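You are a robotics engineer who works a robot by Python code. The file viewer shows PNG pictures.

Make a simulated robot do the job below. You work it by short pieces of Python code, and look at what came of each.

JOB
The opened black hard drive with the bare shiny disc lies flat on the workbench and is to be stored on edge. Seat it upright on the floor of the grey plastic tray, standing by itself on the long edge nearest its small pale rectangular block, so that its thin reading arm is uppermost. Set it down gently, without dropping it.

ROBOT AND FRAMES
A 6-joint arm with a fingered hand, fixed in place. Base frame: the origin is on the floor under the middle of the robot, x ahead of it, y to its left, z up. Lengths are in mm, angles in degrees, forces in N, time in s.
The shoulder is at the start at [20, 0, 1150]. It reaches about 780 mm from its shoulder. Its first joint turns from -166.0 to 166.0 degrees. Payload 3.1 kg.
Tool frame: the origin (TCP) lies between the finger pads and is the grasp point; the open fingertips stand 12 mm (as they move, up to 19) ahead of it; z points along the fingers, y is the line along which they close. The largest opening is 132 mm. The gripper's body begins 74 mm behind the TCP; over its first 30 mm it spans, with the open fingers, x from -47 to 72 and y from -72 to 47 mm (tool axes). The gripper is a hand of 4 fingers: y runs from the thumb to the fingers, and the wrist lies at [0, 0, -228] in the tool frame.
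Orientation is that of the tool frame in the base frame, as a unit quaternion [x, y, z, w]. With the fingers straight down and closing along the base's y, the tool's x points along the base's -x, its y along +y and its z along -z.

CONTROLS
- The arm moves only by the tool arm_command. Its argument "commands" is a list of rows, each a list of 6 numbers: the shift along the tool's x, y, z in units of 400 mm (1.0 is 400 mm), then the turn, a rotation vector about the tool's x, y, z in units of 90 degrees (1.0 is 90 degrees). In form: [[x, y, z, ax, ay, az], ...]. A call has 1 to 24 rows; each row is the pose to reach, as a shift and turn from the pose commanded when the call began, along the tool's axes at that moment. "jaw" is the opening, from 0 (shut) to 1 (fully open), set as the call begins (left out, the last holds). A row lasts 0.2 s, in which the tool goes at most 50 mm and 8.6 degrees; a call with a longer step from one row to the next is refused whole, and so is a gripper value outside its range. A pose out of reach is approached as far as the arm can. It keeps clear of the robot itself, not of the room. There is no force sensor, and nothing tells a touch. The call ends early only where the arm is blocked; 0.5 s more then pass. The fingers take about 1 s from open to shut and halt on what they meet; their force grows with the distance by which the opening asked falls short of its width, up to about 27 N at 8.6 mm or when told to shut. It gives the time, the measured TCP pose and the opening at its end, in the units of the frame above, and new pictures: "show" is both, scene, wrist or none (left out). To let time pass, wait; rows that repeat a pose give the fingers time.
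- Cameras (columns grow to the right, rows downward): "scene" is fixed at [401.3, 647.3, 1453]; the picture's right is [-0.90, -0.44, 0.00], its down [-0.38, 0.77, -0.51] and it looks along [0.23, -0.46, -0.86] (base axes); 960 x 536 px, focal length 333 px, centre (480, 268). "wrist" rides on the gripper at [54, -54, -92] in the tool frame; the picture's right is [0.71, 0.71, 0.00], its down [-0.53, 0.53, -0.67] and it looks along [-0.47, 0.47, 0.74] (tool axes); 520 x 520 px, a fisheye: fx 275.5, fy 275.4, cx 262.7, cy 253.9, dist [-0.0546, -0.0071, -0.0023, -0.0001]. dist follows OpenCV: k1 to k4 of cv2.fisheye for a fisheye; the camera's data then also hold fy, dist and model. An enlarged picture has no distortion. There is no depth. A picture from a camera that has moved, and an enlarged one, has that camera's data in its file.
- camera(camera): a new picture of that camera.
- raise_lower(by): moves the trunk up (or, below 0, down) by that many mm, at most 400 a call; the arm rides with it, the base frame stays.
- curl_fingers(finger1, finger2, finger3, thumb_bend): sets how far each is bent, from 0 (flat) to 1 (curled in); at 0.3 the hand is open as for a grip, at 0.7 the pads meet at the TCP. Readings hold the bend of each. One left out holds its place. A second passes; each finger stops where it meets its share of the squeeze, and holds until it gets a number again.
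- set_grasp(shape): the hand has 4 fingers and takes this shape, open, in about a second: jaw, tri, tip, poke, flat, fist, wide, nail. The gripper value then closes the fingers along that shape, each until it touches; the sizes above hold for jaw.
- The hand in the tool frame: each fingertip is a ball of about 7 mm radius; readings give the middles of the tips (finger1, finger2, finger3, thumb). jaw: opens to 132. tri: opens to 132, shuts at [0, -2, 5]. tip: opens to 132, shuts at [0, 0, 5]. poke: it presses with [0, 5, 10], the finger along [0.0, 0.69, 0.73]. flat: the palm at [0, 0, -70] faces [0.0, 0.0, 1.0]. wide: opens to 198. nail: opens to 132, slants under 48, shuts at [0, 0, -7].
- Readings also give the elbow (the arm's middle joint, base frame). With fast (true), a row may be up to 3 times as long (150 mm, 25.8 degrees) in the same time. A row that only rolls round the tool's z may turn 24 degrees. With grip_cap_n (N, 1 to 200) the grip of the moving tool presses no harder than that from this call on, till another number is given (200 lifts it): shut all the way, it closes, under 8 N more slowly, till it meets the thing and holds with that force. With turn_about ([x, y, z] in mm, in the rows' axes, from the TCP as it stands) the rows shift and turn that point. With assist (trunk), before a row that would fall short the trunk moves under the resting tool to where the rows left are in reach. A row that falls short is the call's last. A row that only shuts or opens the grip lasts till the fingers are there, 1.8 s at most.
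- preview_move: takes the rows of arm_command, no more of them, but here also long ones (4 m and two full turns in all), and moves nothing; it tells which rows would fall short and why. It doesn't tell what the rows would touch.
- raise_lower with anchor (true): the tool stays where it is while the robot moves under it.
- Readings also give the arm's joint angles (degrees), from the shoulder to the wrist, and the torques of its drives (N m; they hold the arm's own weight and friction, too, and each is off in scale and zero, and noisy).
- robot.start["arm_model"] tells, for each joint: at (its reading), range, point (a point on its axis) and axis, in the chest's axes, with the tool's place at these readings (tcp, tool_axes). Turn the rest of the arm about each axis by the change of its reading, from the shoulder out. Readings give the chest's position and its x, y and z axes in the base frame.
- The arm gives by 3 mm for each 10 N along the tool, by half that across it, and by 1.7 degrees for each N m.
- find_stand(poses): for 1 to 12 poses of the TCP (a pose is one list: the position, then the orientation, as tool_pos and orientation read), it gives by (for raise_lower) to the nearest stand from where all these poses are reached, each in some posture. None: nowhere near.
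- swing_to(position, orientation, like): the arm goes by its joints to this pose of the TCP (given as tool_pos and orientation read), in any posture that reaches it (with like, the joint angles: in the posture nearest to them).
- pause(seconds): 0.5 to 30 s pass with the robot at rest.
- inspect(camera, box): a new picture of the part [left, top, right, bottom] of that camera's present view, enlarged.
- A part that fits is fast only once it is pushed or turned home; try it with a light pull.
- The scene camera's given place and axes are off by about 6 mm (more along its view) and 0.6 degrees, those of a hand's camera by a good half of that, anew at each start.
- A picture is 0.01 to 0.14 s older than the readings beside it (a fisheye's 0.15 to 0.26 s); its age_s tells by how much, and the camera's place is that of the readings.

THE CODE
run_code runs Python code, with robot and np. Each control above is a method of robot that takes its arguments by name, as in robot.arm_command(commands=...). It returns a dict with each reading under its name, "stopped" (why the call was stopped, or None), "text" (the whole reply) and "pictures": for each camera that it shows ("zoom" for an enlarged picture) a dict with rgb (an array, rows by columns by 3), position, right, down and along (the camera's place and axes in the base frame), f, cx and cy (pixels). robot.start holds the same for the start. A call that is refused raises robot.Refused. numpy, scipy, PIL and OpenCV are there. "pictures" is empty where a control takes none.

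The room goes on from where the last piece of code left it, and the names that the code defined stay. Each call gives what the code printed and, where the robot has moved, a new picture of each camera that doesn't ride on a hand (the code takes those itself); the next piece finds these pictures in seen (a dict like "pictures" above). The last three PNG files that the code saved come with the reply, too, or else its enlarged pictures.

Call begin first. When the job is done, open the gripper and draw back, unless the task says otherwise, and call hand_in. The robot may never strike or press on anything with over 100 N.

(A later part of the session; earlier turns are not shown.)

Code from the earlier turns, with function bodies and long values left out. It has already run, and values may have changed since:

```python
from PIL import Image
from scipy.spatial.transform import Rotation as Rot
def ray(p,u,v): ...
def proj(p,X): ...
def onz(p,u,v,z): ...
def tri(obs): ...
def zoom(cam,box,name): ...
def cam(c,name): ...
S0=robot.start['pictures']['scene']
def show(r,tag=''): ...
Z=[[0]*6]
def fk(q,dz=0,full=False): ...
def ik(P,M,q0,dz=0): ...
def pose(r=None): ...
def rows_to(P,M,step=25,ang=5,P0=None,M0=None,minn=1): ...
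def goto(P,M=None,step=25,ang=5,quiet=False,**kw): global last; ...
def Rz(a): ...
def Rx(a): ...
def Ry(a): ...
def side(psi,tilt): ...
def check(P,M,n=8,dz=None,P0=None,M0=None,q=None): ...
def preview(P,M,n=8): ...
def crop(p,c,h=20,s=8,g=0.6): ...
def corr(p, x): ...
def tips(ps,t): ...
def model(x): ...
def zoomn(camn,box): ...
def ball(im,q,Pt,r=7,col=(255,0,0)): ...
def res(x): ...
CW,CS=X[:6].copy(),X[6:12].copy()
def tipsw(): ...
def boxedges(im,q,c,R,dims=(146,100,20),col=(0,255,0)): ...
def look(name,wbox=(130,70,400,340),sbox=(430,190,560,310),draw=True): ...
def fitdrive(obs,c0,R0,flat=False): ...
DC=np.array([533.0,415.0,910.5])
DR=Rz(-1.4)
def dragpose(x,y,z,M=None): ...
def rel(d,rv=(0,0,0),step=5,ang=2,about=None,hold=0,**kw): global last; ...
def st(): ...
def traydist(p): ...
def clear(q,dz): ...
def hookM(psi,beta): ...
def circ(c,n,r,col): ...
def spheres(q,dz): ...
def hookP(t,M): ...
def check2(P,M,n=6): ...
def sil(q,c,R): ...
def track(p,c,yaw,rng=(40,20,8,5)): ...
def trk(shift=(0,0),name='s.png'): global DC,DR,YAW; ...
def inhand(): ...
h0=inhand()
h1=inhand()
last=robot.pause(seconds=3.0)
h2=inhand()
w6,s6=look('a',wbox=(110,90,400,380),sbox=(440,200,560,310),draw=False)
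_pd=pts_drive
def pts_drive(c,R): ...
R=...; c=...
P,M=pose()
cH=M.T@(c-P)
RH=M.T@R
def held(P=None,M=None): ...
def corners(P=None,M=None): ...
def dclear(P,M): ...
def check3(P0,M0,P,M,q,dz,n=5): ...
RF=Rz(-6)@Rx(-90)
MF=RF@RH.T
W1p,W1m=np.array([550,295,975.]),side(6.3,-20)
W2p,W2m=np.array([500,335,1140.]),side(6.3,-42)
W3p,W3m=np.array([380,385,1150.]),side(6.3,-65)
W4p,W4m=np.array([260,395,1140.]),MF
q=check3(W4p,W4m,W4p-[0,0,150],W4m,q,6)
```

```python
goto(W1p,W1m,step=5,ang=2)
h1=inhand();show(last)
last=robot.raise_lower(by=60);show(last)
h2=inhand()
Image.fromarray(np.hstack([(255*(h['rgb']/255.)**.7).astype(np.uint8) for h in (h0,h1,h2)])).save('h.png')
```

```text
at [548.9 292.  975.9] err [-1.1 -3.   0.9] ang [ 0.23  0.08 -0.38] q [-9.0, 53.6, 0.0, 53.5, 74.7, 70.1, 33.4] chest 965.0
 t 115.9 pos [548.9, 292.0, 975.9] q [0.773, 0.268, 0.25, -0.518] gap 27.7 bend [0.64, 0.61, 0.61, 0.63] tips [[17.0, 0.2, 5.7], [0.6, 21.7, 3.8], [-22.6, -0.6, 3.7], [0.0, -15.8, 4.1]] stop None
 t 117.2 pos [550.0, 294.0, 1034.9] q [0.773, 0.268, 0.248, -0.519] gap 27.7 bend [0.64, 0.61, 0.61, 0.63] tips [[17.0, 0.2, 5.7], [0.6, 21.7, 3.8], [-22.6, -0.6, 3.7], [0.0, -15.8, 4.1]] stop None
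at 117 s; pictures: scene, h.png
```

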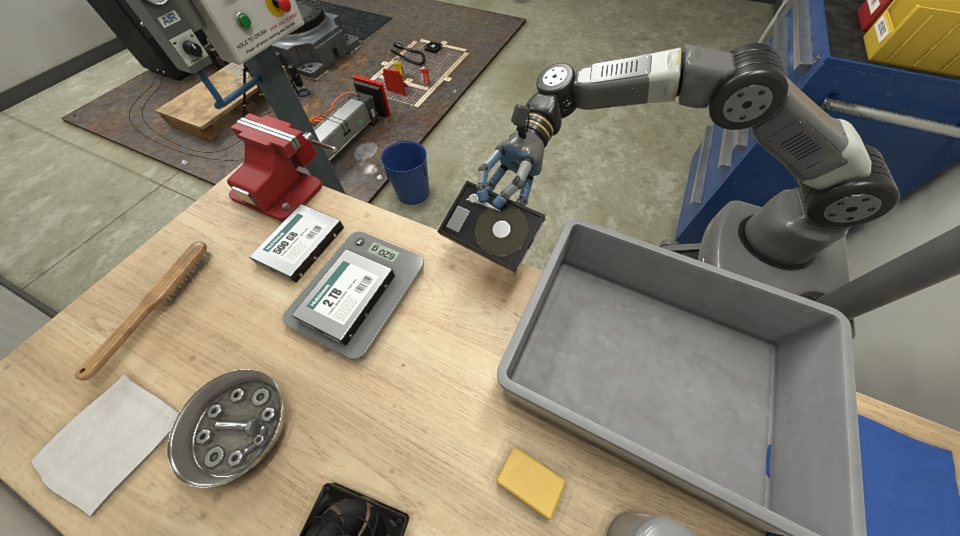

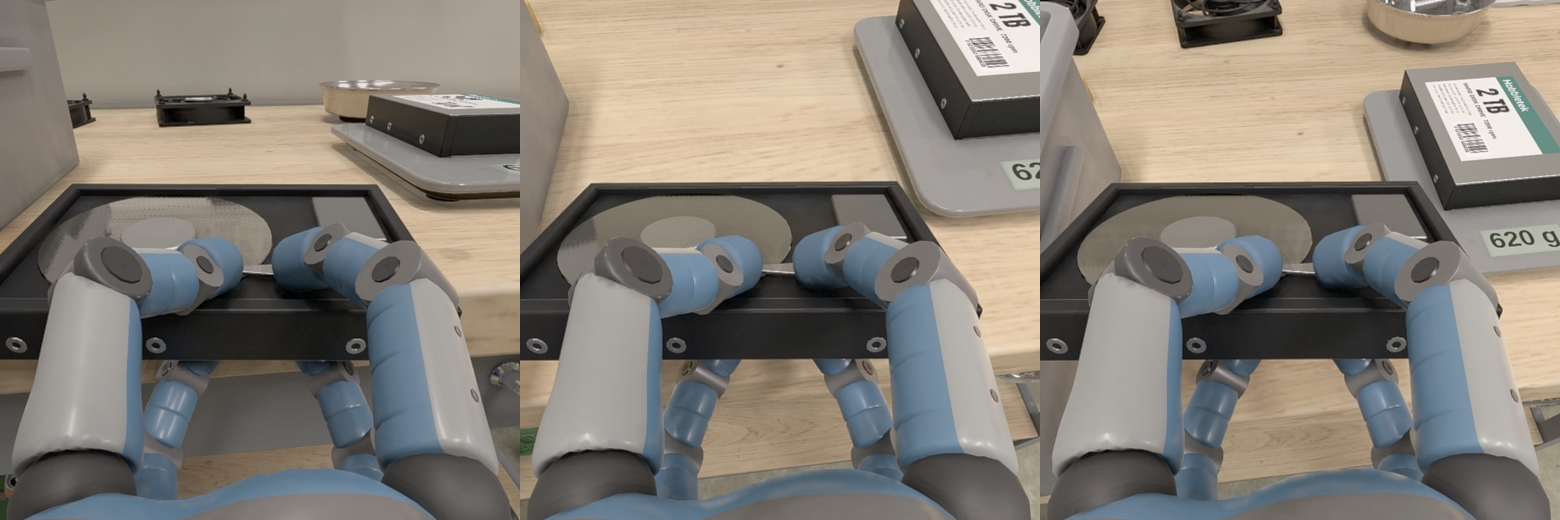

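```python
last=robot.raise_lower(by=125);show(last)
goto(W2p,W2m,step=6,ang=2)
h1=inhand();show(last)
goto([440,360,1145],side(6.3,-55),step=6,ang=2)
h2=inhand();show(last)
Image.fromarray(np.hstack([(255*(h['rgb']/255.)**.7).astype(np.uint8) for h in (h0,h1,h2)])).save('h.png')
```

```text
t 119.3 pos [549.9, 292.8, 1158.6] q [0.772, 0.268, 0.249, -0.519] gap 27.1 bend [0.64, 0.61, 0.61, 0.63] tips [[17.0, 0.2, 5.7], [0.6, 21.7, 3.8], [-22.6, -0.6, 3.7], [0.0, -15.8, 4.1]] stop None
at [ 499.   335.2 1141.3] err [-1.   0.2  1.3] ang [ 0.05 -0.28 -0.21] q [-19.8, 44.0, 0.0, 59.0, 49.2, 61.5, 52.6] chest 1148.1
 t 122.2 pos [499.0, 335.2, 1141.3] q [0.862, 0.302, 0.179, -0.366] gap 27.1 bend [0.64, 0.61, 0.61, 0.63] tips [[17.0, 0.2, 5.7], [0.6, 21.7, 3.8], [-22.6, -0.6, 3.7], [0.0, -15.8, 4.1]] stop None
at [ 441.   360.2 1144.9] err [ 1.   0.2 -0.1] ang [-0.35  0.22  0.16] q [-29.4, 37.4, 0.0, 62.4, 31.7, 62.2, 70.0] chest 1148.0
 t 124.9 pos [441.0, 360.2, 1144.9] q [0.9, 0.317, 0.127, -0.269] gap 27.1 bend [0.64, 0.62, 0.61, 0.63] tips [[17.0, 0.2, 5.7], [0.6, 21.7, 3.8], [-22.6, -0.6, 3.7], [0.0, -15.8, 4.1]] stop None
at 125 s; pictures: scene, h.png
```

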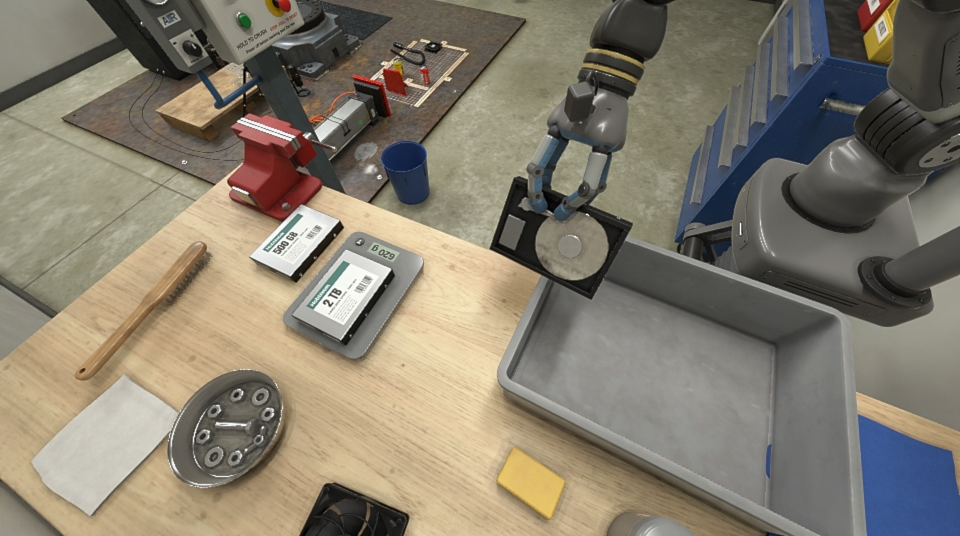

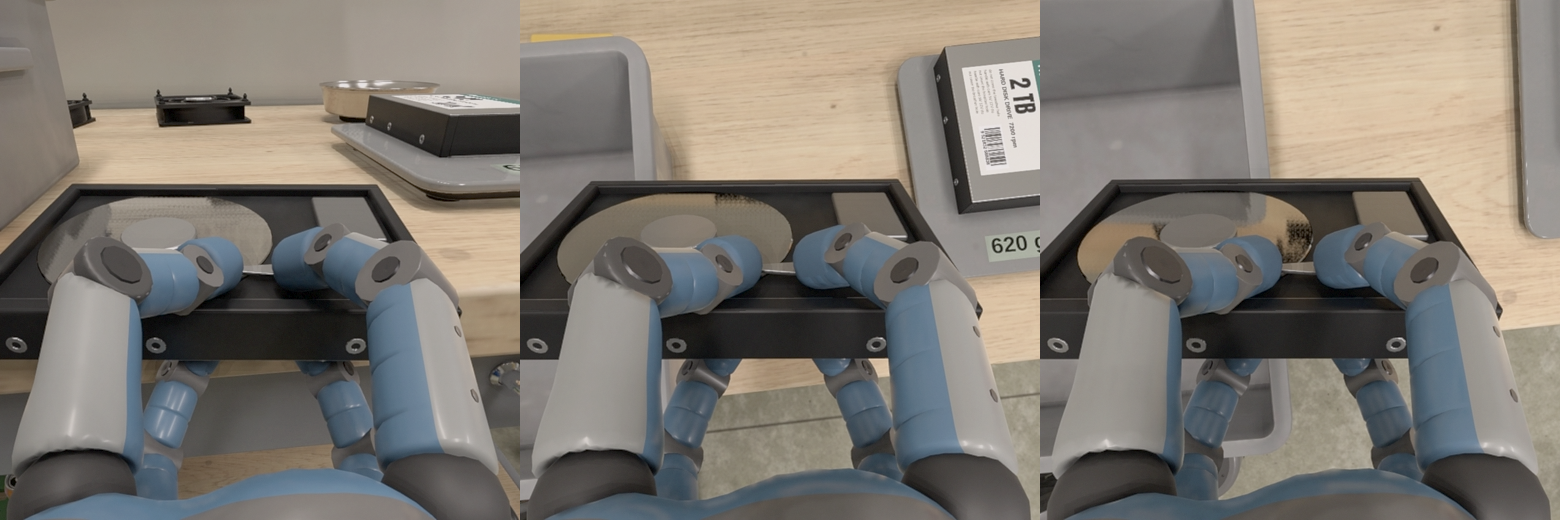

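```python
goto([275,395,1135],side(6.3,-72),step=9,ang=2)
h1=inhand();show(last)
goto([265,400,1022],MF,step=6,ang=2)
last=robot.pause(seconds=1.0)
h2=inhand();show(last);print(corners(),last['joint torques'])
Image.fromarray(np.hstack([(255*(h['rgb']/255.)**.7).astype(np.uint8) for h in (h0,h1,h2)])).save('h.png')
DC,DR=held();u=proj(corr(S0,CS),DC);print(u)
w7,s7=look('a',wbox=(105,90,405,390),sbox=(int(u[0]-70),int(u[1]-60),int(u[0]+70),int(u[1]+60)),draw=False)
print({k:np.round(proj(corr(s7,CS),v),1) for k,v in pts_drive(DC,DR).items()})
print({k:np.round(2*proj(corr(w7,CW),v),1) for k,v in pts_drive(DC,DR).items()})
```

```text
at [ 274.3  395.5 1134.2] err [-0.7  0.5 -0.8] ang [-0.07 -0.19  0.05] q [-52.8, 22.4, 0.0, 82.7, 10.5, 59.5, 99.9] chest 1148.5
 t 129.2 pos [274.3, 395.5, 1134.2] q [0.932, 0.328, 0.069, -0.14] gap 27.0 bend [0.64, 0.62, 0.61, 0.63] tips [[17.0, 0.2, 5.7], [0.7, 20.9, 4.3], [-22.6, -0.6, 3.7], [0.0, -15.8, 4.1]] stop None
at [ 266.   400.3 1022.5] err [1.  0.3 0.5] ang [ 0.39 -0.25  0.16] q [-57.7, 38.9, 0.0, 77.5, 1.7, 60.7, 107.0] chest 1148.5
 t 134.5 pos [266.0, 400.0, 1022.4] q [0.939, 0.342, 0.011, -0.025] gap 27.5 bend [0.64, 0.62, 0.62, 0.63] tips [[17.0, 0.2, 5.7], [0.7, 20.9, 4.3], [-22.6, -0.6, 3.7], [0.0, -15.8, 4.1]] stop None
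[[ 322.23  402.62 1036.49]
 [ 176.49  417.51 1036.36]
 [ 176.66  418.32  936.16]
 [ 322.41  403.42  936.29]
 [ 320.2   382.72 1036.32]
 [ 174.46  397.62 1036.19]
 [ 174.63  398.42  936.  ]
 [ 320.37  383.52  936.13]] [-0.82, -13.65, 1.22, -6.19, 0.03, 0.07, -0.09]
[655.7  345.19]
{'A': array([300.8, 117.4]), 'B': array([826.5, 375.4]), 'C': array([631.2, 457.4]), 'D': array([205.7, 234.8]), 'a': array([323.2,  65.5]), 'b': array([839.7, 312.7]), 'c': array([645.6, 404. ]), 'd': array([226.1, 189.2]), 'hub': array([545.6, 331.3]), 'piv': array([361.8, 189.7]), 'scr': array([615.7, 232.7])}
{'A': array([904., 566.]), 'B': array([ 20.3, 556.6]), 'C': array([239.9, 338.5]), 'D': array([766.2, 344. ]), 'a': array([868.1, 651.5]), 'b': array([ 73.7, 643. ]), 'c': array([259.3, 405.8]), 'd': array([752.6, 411. ]), 'hub': array([388.8, 423.2]), 'piv': array([716.8, 492.4]), 'scr': array([382. , 612.9])}
at 134 s; pictures: scene, h.png, aw.png, as.png
```

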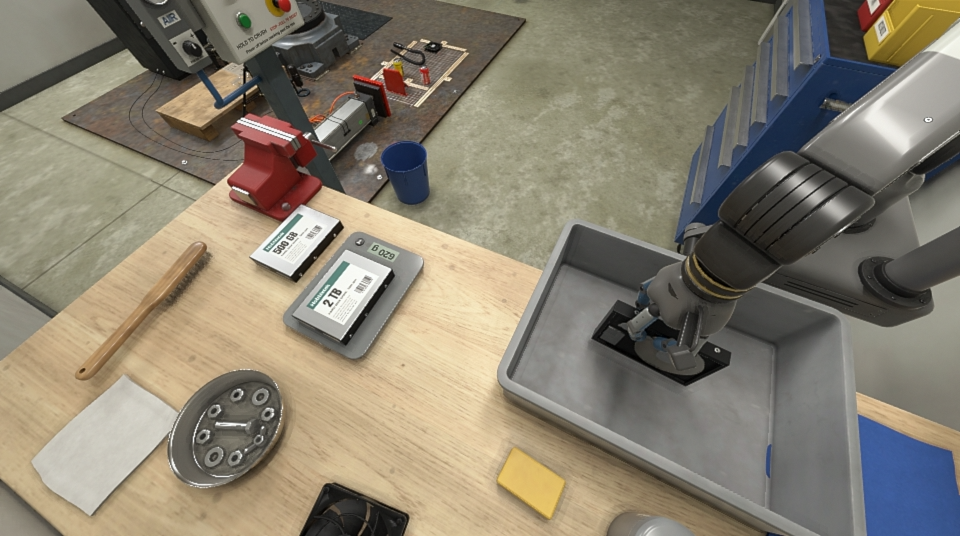

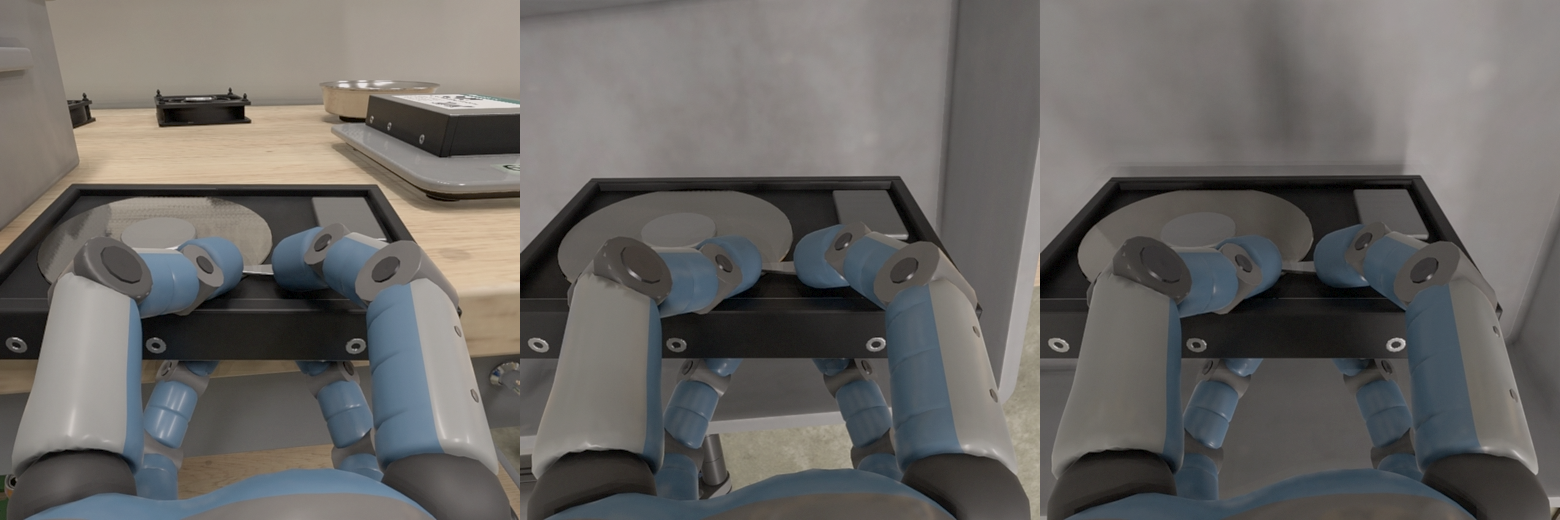

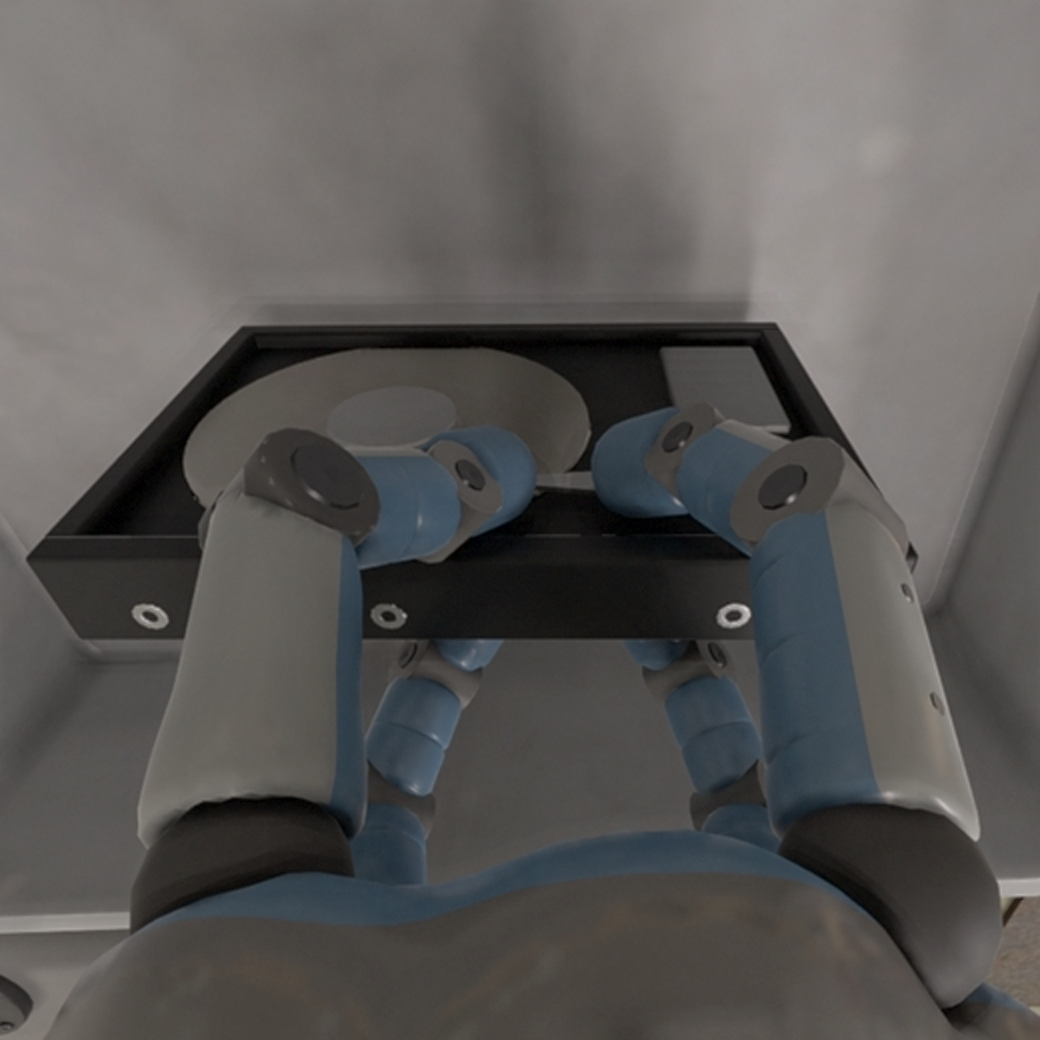

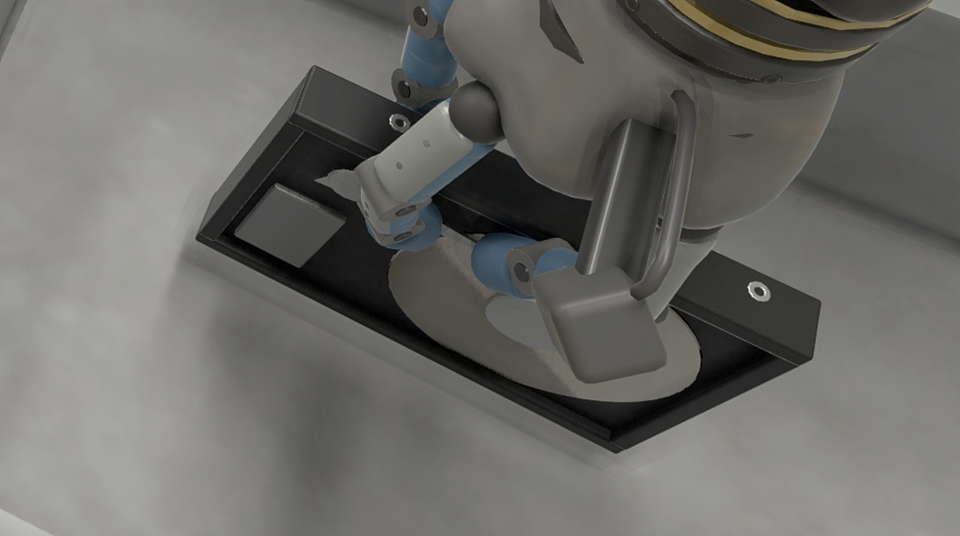

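```python
hw=lambda d:{k:(v[0]/2,v[1]/2) for k,v in d.items()}
ow=(w7,0,hw(dict(C=(242,325),D=(776,322),B=(27,556),b=(79,638),A=(918,555),scr=(388,616),hub=(392,417))))
os_=(s7,1,dict(A=(292,113),a=(313,66),B=(812,360),b=(822,301),C=(618,453),D=(195,238)))
for ob in ([ow],[os_],[ow,os_]):
    c,R=fitdrive(ob,DC,DR); print('   down axis',np.degrees(R[:,1]),'bottom z',[round(pts_drive(c,R)[k][2],1) for k in 'CDcd'])
print('pred',DC,np.degrees(DR[:,1]))
```

```text
drive centre [250.12 403.39 986.65] euler zyx [ -4.85  -0.36 -87.59] rms 1.94
   down axis [  0.56   2.37 -57.24] bottom z [np.float64(936.6), np.float64(937.5), np.float64(935.7), np.float64(936.6)]
drive centre [250.54 398.65 981.69] euler zyx [ -4.78  -0.27 -87.63] rms 0.33
   down axis [  0.47   2.33 -57.25] bottom z [np.float64(931.7), np.float64(932.4), np.float64(930.9), np.float64(931.6)]
drive centre [250.33 403.18 986.59] euler zyx [ -4.95  -0.26 -87.66] rms 2.35
   down axis [  0.47   2.31 -57.25] bottom z [np.float64(936.6), np.float64(937.3), np.float64(935.8), np.float64(936.5)]
pred [248.43 400.52 986.24] [  0.1    0.46 -57.29]
at 134 s; pictures: none, as the robot has not moved
```

```python
P,M=pose(); cH=M.T@(c-P); RH=M.T@R
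MF=Rz(-5)@Rx(-90)@RH.T
rv=np.degrees(Rot.from_matrix(MF@M.T).as_rotvec());print(rv)
rel([0,0,-25],rv=rv,step=2.5,hold=2)
def st2():
    cs=corners();c,R=held();print('tcp',last['tool_pos'],'bottom',cs[[2,3,6,7],2].round(1),'lean',np.degrees(R[:2,1]).round(2),'tq',last['joint torques'])
st2()
base=[]
for i in range(12):
    rel([0,0,-1.2],step=0.6,hold=1);st2()
    tq=last['joint torques'];v=tq[1]+tq[3]
    if i<2: base.append(v)
    elif v>np.mean(base)+2.0: print('contact');break
h2=inhand()
w7,s7=look('a',wbox=(105,90,405,390),sbox=(int(u[0]-75),int(u[1]-60),int(u[0]+65),int(u[1]+60)),draw=False)
```

```text
[-2.31  0.47 -0.06]
tcp [264.8, 400.3, 997.3] bottom [911.6 911.3 911.6 911.3] lean [-0.09  0.16] tq [-0.78, -14.12, 1.42, -6.13, -0.02, 0.15, -0.1]
tcp [264.2, 399.4, 997.8] bottom [912.1 911.8 912.1 911.8] lean [-0.09  0.16] tq [-0.86, -14.3, 1.23, -6.13, 0.01, 0.16, -0.09]
tcp [265.7, 400.4, 995.1] bottom [909.4 909.1 909.4 909.1] lean [-0.09  0.16] tq [-0.9, -14.34, 1.25, -6.14, 0.0, 0.13, -0.1]
tcp [265.6, 400.7, 994.6] bottom [909.1 908.5 909.  908.5] lean [-0.2   0.12] tq [-0.96, -13.91, 1.3, -5.69, 0.01, 0.13, -0.09]
tcp [265.6, 400.4, 994.6] bottom [909.1 908.5 909.  908.5] lean [-0.2   0.12] tq [-1.3, -12.06, 1.33, -5.08, 0.16, 0.25, -0.07]
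contact
at 142 s; pictures: scene, aw.png, as.png
```

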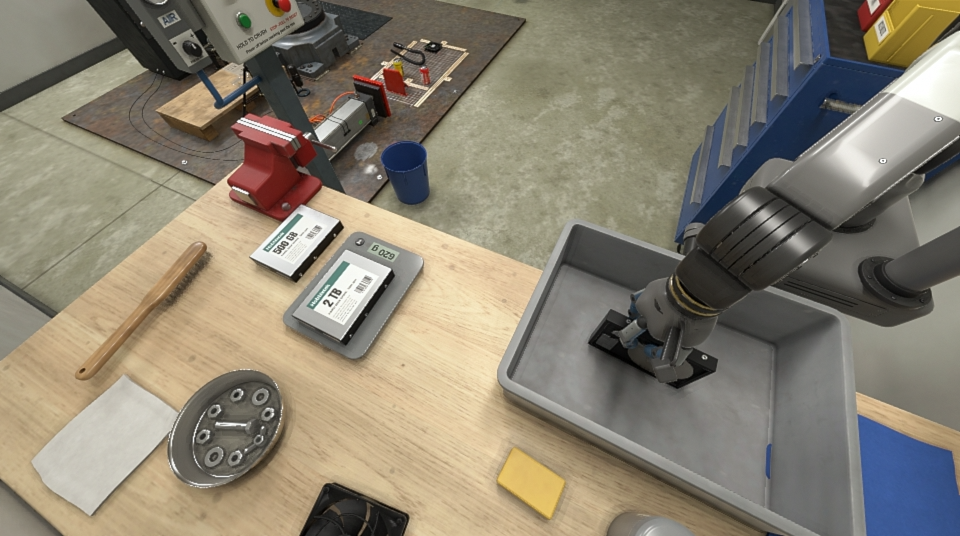

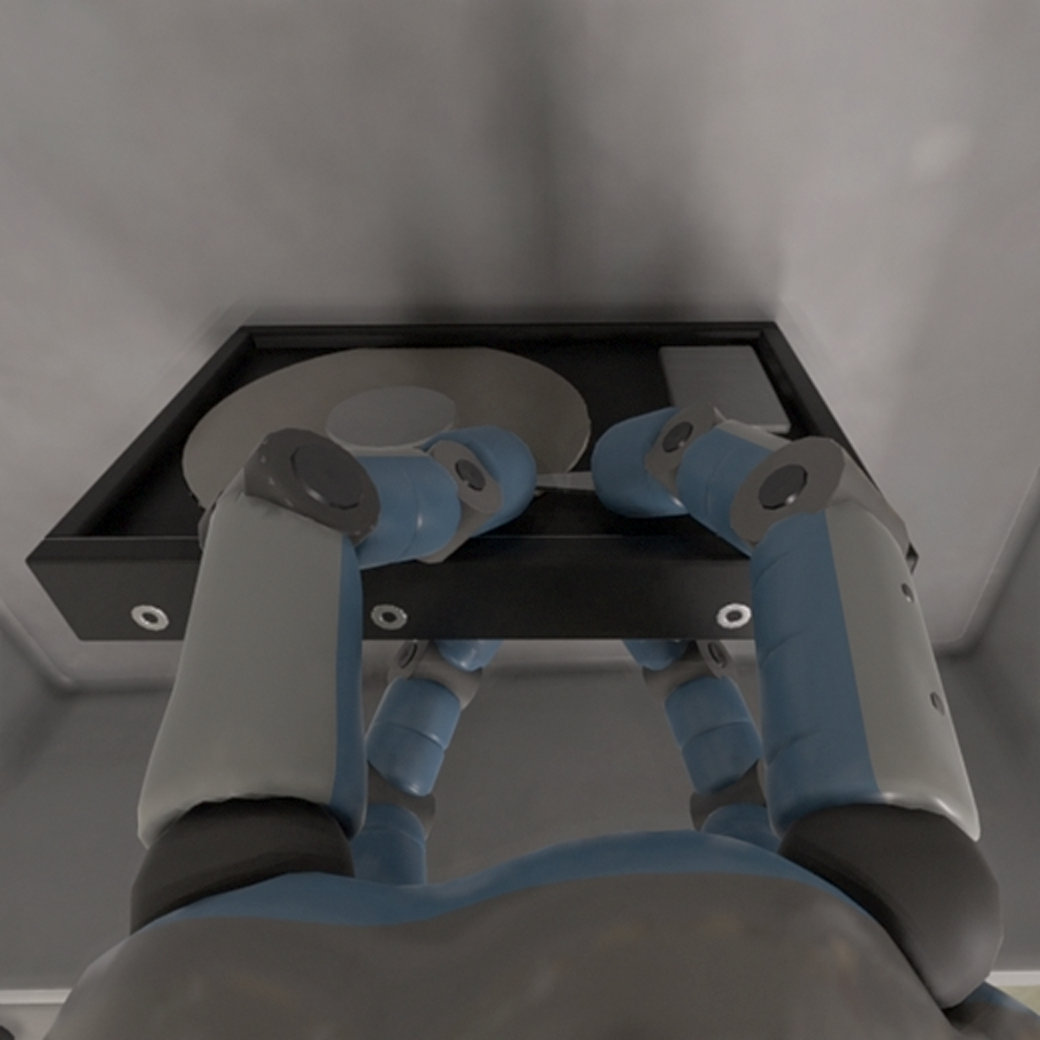

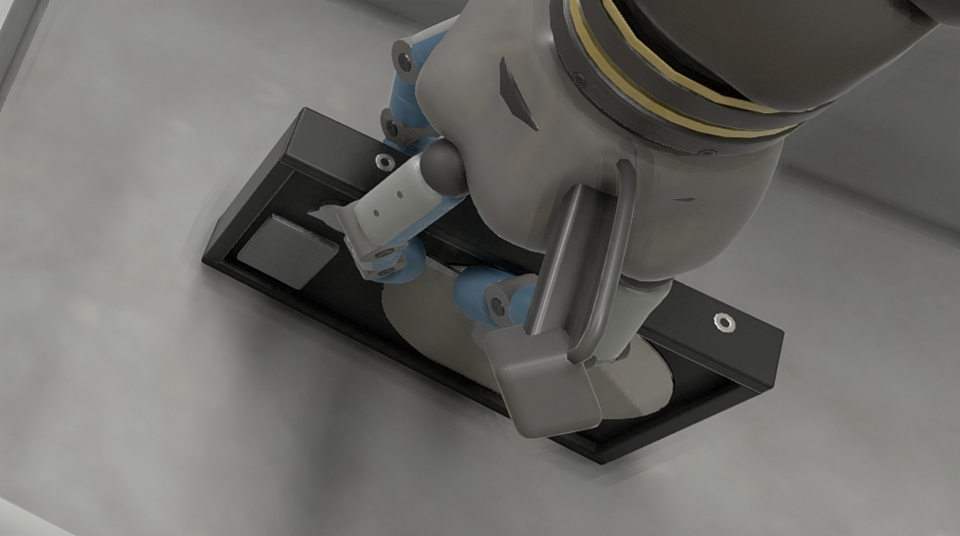

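```python
rel([0,0,-0.6],step=0.3,hold=2);st2()
last=robot.pause(seconds=0.5);st2()
if last['tool_pos'][2]>994.0 and last['joint torques'][1]>-12.8:
    hs=[inhand()]
    for j in (0.28,0.38):
        last=robot.arm_command(commands=Z*3,jaw=j);show(last);hs.append(inhand())
    Image.fromarray(np.hstack([(255*(h['rgb']/255.)**.7).astype(np.uint8) for h in hs])).save('h.png')
w7,s7=look('a',wbox=(105,90,405,390),sbox=(int(u[0]-75),int(u[1]-60),int(u[0]+65),int(u[1]+60)),draw=False)
```

```text
tcp [265.7, 400.3, 994.6] bottom [908.9 908.6 908.9 908.6] lean [-0.09  0.16] tq [-0.48, -11.7, 1.29, -4.99, -0.11, 0.18, -0.13]
tcp [265.8, 400.3, 994.6] bottom [908.9 908.6 908.9 908.6] lean [-0.09  0.16] tq [-0.69, -11.84, 1.38, -4.98, -0.15, 0.15, -0.09]
 t 145.2 pos [266.1, 400.8, 992.2] q [0.94, 0.342, -0.001, -0.004] gap 34.4 bend [0.61, 0.6, 0.6, 0.6] tips [[22.8, 0.2, 6.4], [0.1, 24.1, 3.3], [-24.2, 0.0, 4.8], [0.6, -21.9, 3.8]] stop None
 t 146.2 pos [266.2, 400.7, 992.2] q [0.94, 0.341, -0.001, -0.004] gap 49.8 bend [0.55, 0.55, 0.54, 0.55] tips [[32.4, 0.6, 5.1], [-0.3, 31.7, 5.9], [-31.8, 0.2, 5.3], [0.5, -32.0, 5.5]] stop None
at 146 s; pictures: scene, h.png, aw.png, as.png
```

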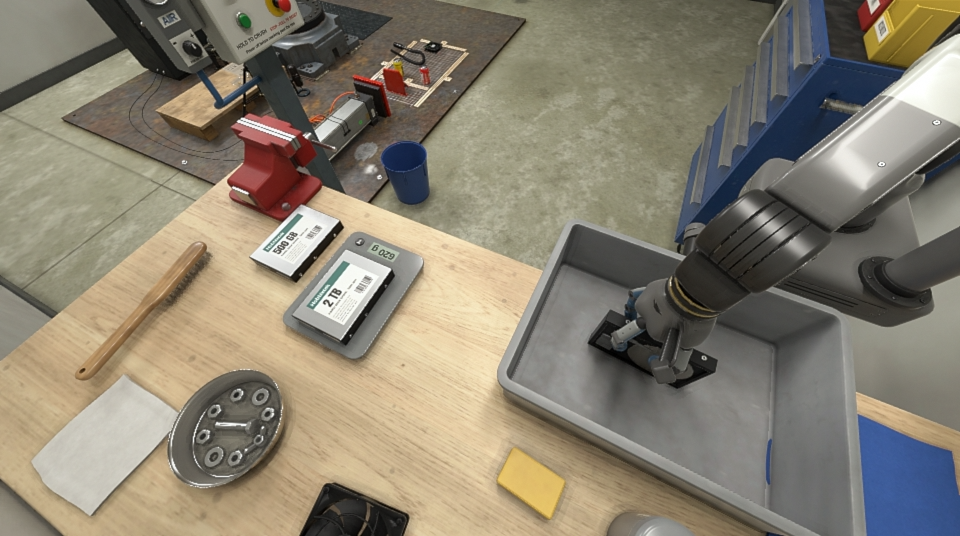

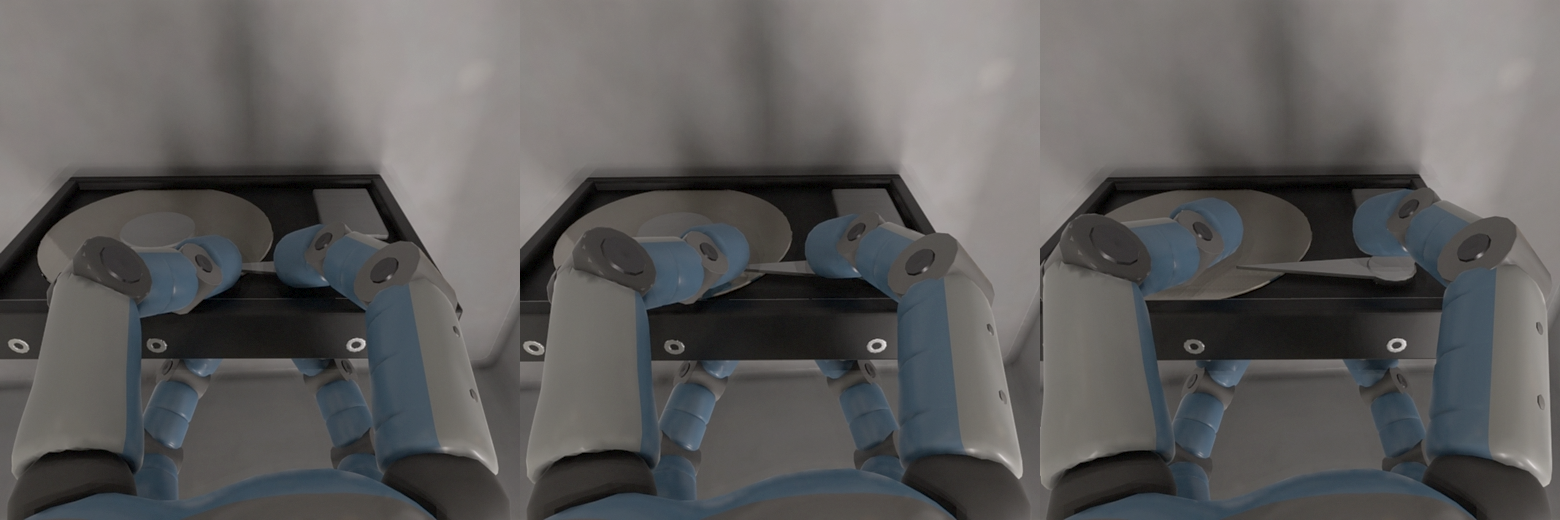

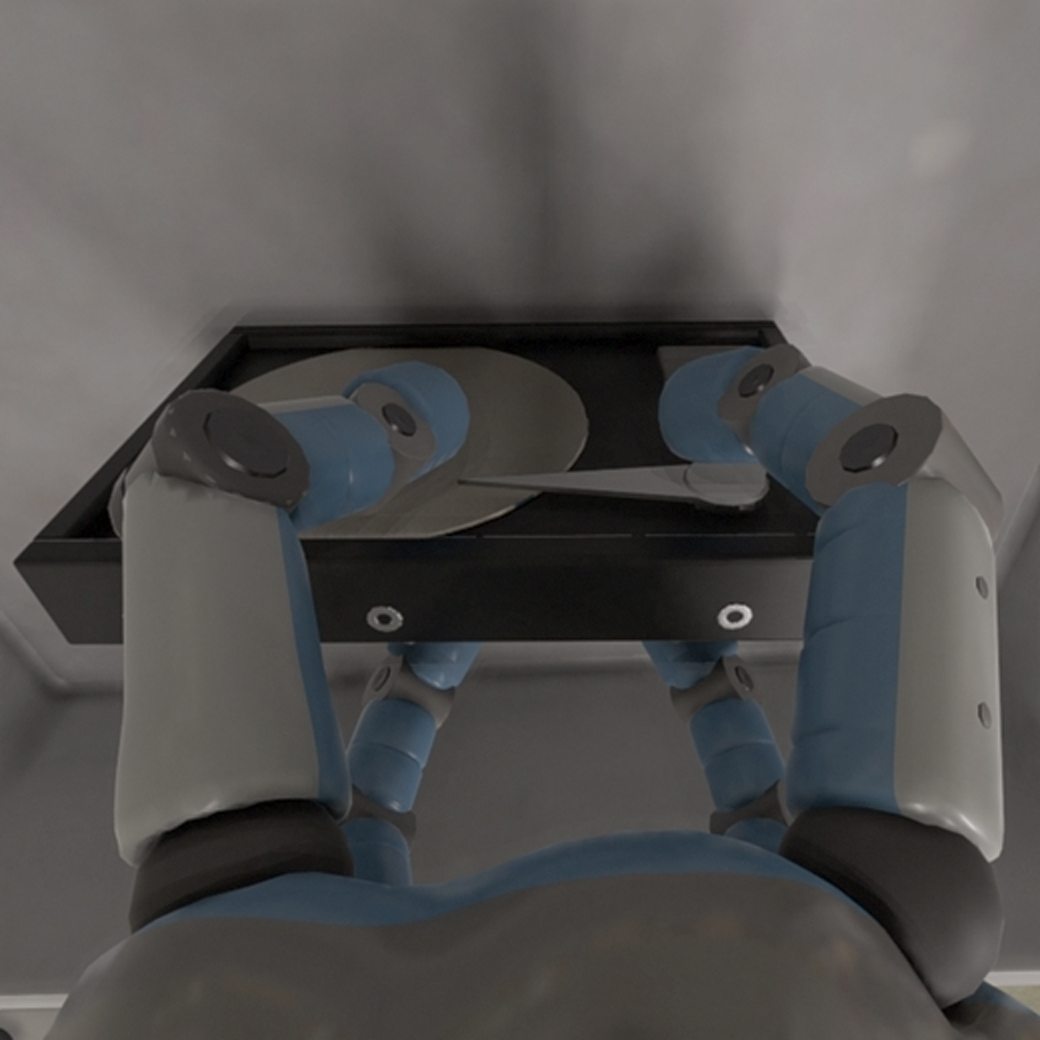

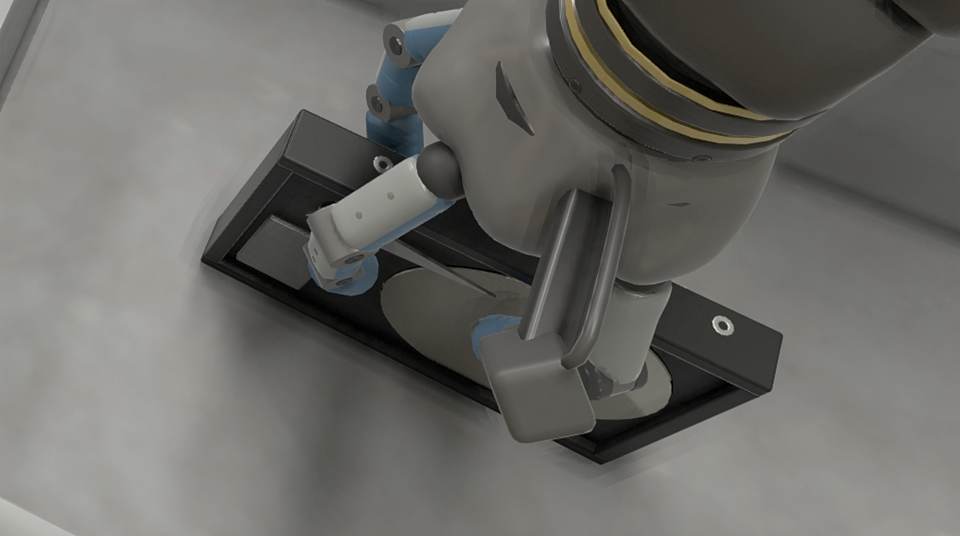

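```python
last=robot.arm_command(commands=Z*3,jaw=0.65);show(last)
last=robot.arm_command(commands=Z*3,jaw=1.0);show(last)
rel([0,0,45],step=5);rel([0,0,95],step=12)
sA=zoomn('scene',[580,285,730,415])
PE=np.array([390,240,1135.]);check2(PE,pose()[1],4)
goto(PE,step=15)
last=robot.pause(seconds=5.0);show(last)
sB=zoomn('scene',[580,285,730,415]);Image.fromarray((255*(sB['rgb']/255.)**.7).astype(np.uint8)).save('end.png')
wB=cam('wrist','endw.png')
now=robot.camera(camera='scene')['pictures']['scene']['rgb']
d=np.abs(now.astype(int)-S0['rgb'].astype(int)).max(2)
Image.fromarray(np.clip(d*3,0,255).astype(np.uint8)).save('diff.png')
```

```text
t 147.4 pos [266.2, 400.8, 992.2] q [0.94, 0.341, -0.001, -0.004] gap 85.2 bend [0.44, 0.44, 0.44, 0.44] tips [[49.5, -0.2, 6.1], [-0.2, 49.7, 4.8], [-48.5, 0.0, 4.4], [0.1, -50.3, 5.3]] stop None
 t 148.8 pos [266.2, 400.8, 992.2] q [0.94, 0.341, -0.001, -0.004] gap 131.0 bend [0.3, 0.3, 0.3, 0.29] tips [[73.8, 0.0, 5.5], [-0.1, 72.9, 4.5], [-73.2, 0.2, 5.6], [-0.2, -72.0, 5.4]] stop None
[ 296.  360. 1132.] q [-52.  34.   0.  63.   0.  83. 102.] e 0.0 (np.float64(153.2), 'hand') lowest tip [ 240.  313. 1126.]
[ 327.  320. 1133.] q [-46.  31.   0.  67.   0.  82.  96.] e 0.0 (np.float64(154.1), 'hand') lowest tip [ 271.  273. 1127.]
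[ 359.  280. 1134.] q [-39.  30.   0.  69.   0.  81.  89.] e 0.0 (np.float64(155.1), 'hand') lowest tip [ 303.  233. 1128.]
[ 390.  240. 1135.] q [-33.  31.   0.  68.   0.  82.  83.] e 0.0 (np.float64(156.4), 'hand') lowest tip [ 334.  193. 1129.]
at [ 391.7  239.6 1134.5] err [ 1.7 -0.4 -0.5] ang [0.18 0.19 0.  ] q [-32.4, 30.0, 0.0, 68.4, 0.6, 81.5, 82.4] chest 1149.0
 t 161.0 pos [391.3, 240.1, 1134.6] q [0.94, 0.342, -0.001, -0.004] gap 130.9 bend [0.3, 0.3, 0.3, 0.31] tips [[73.8, 0.0, 5.5], [-0.1, 72.9, 4.5], [-73.2, 0.2, 5.6], [-0.2, -72.0, 5.4]] stop None
at 161 s; pictures: scene, end.png, endw.png, diff.png
```

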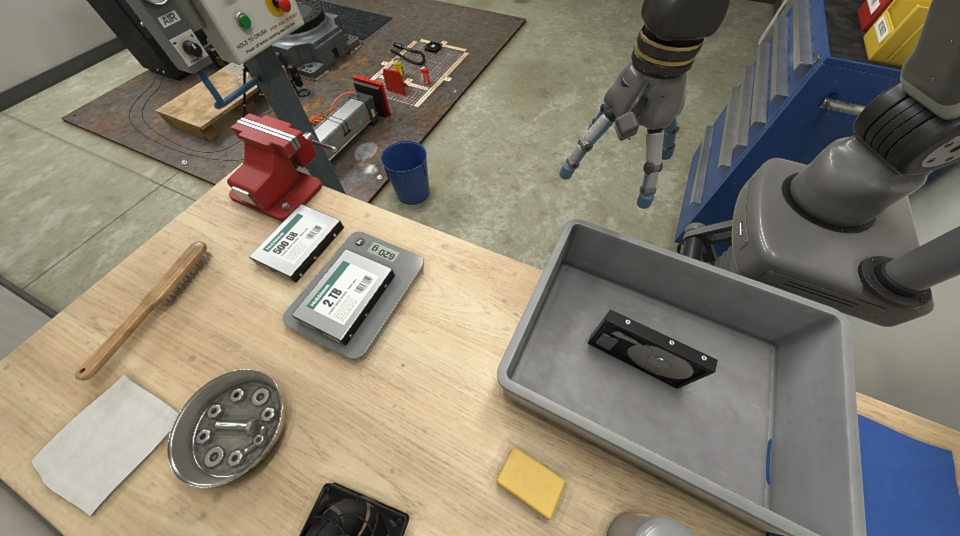

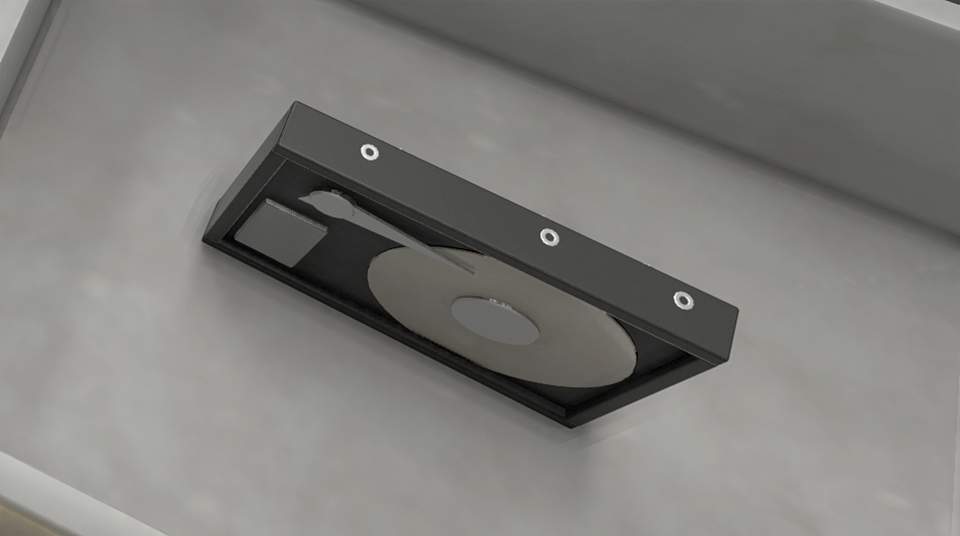

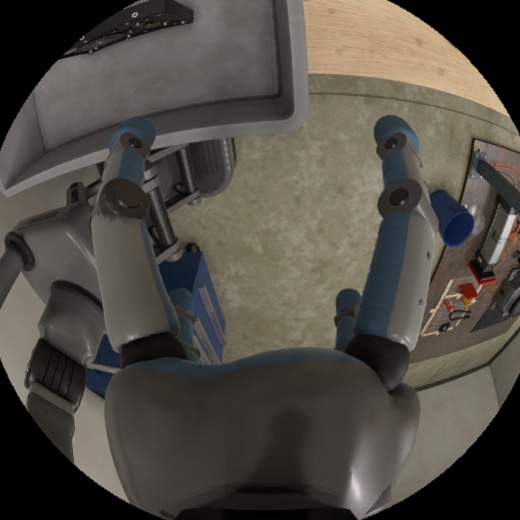

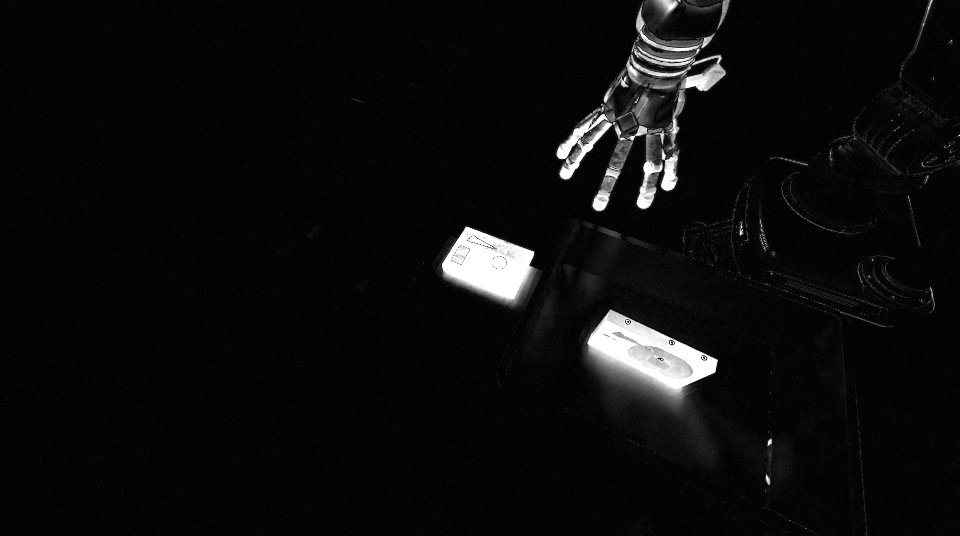

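```python
c,R=fitdrive([(sB,1,dict(A=(277,147),a=(295,101),B=(727,362),b=(739,308),C=(572,428),D=(201,240),hub=(496,320)))],DC,DR)
print('lean deg',np.degrees(np.arccos(-R[2,1])),'bottom z',[round(pts_drive(c,R)[k][2],1) for k in 'CDcd'])
last=robot.pause(seconds=5.0)
sC=zoomn('scene',[580,285,730,415])
print('change over 5 s (px > 30 levels):',(np.abs(sC['rgb'].astype(int)-sB['rgb']).max(2)>30).sum())
```

```text
drive centre [249.82 397.48 951.94] euler zyx [ -4.52   0.18 -90.61] rms 0.47
lean deg 0.6397463252244072 bottom z [np.float64(902.0), np.float64(901.5), np.float64(902.2), np.float64(901.7)]
change over 5 s (px > 30 levels): 0
at 166 s; pictures: scene, 224_zoom.png
```

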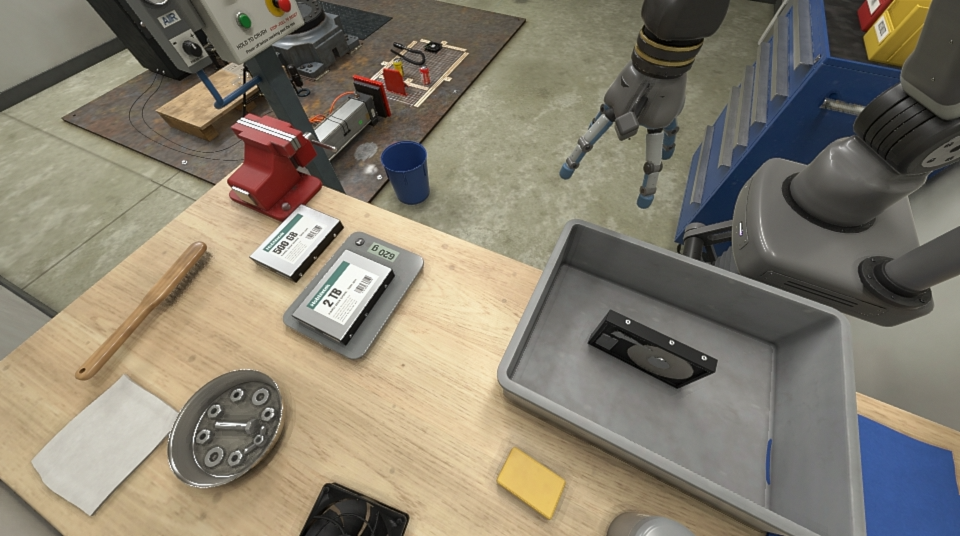

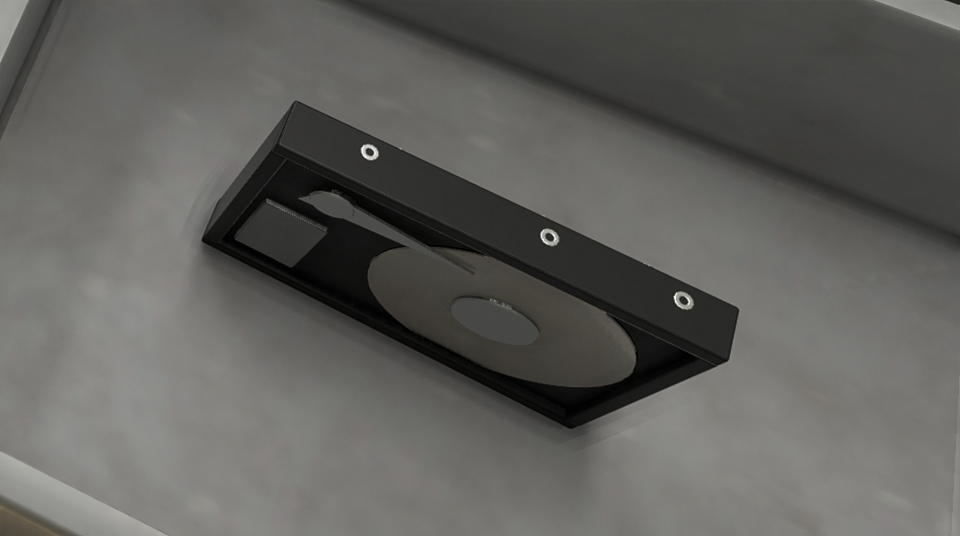

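Request:
hand_in()

```text
Handed in.
```

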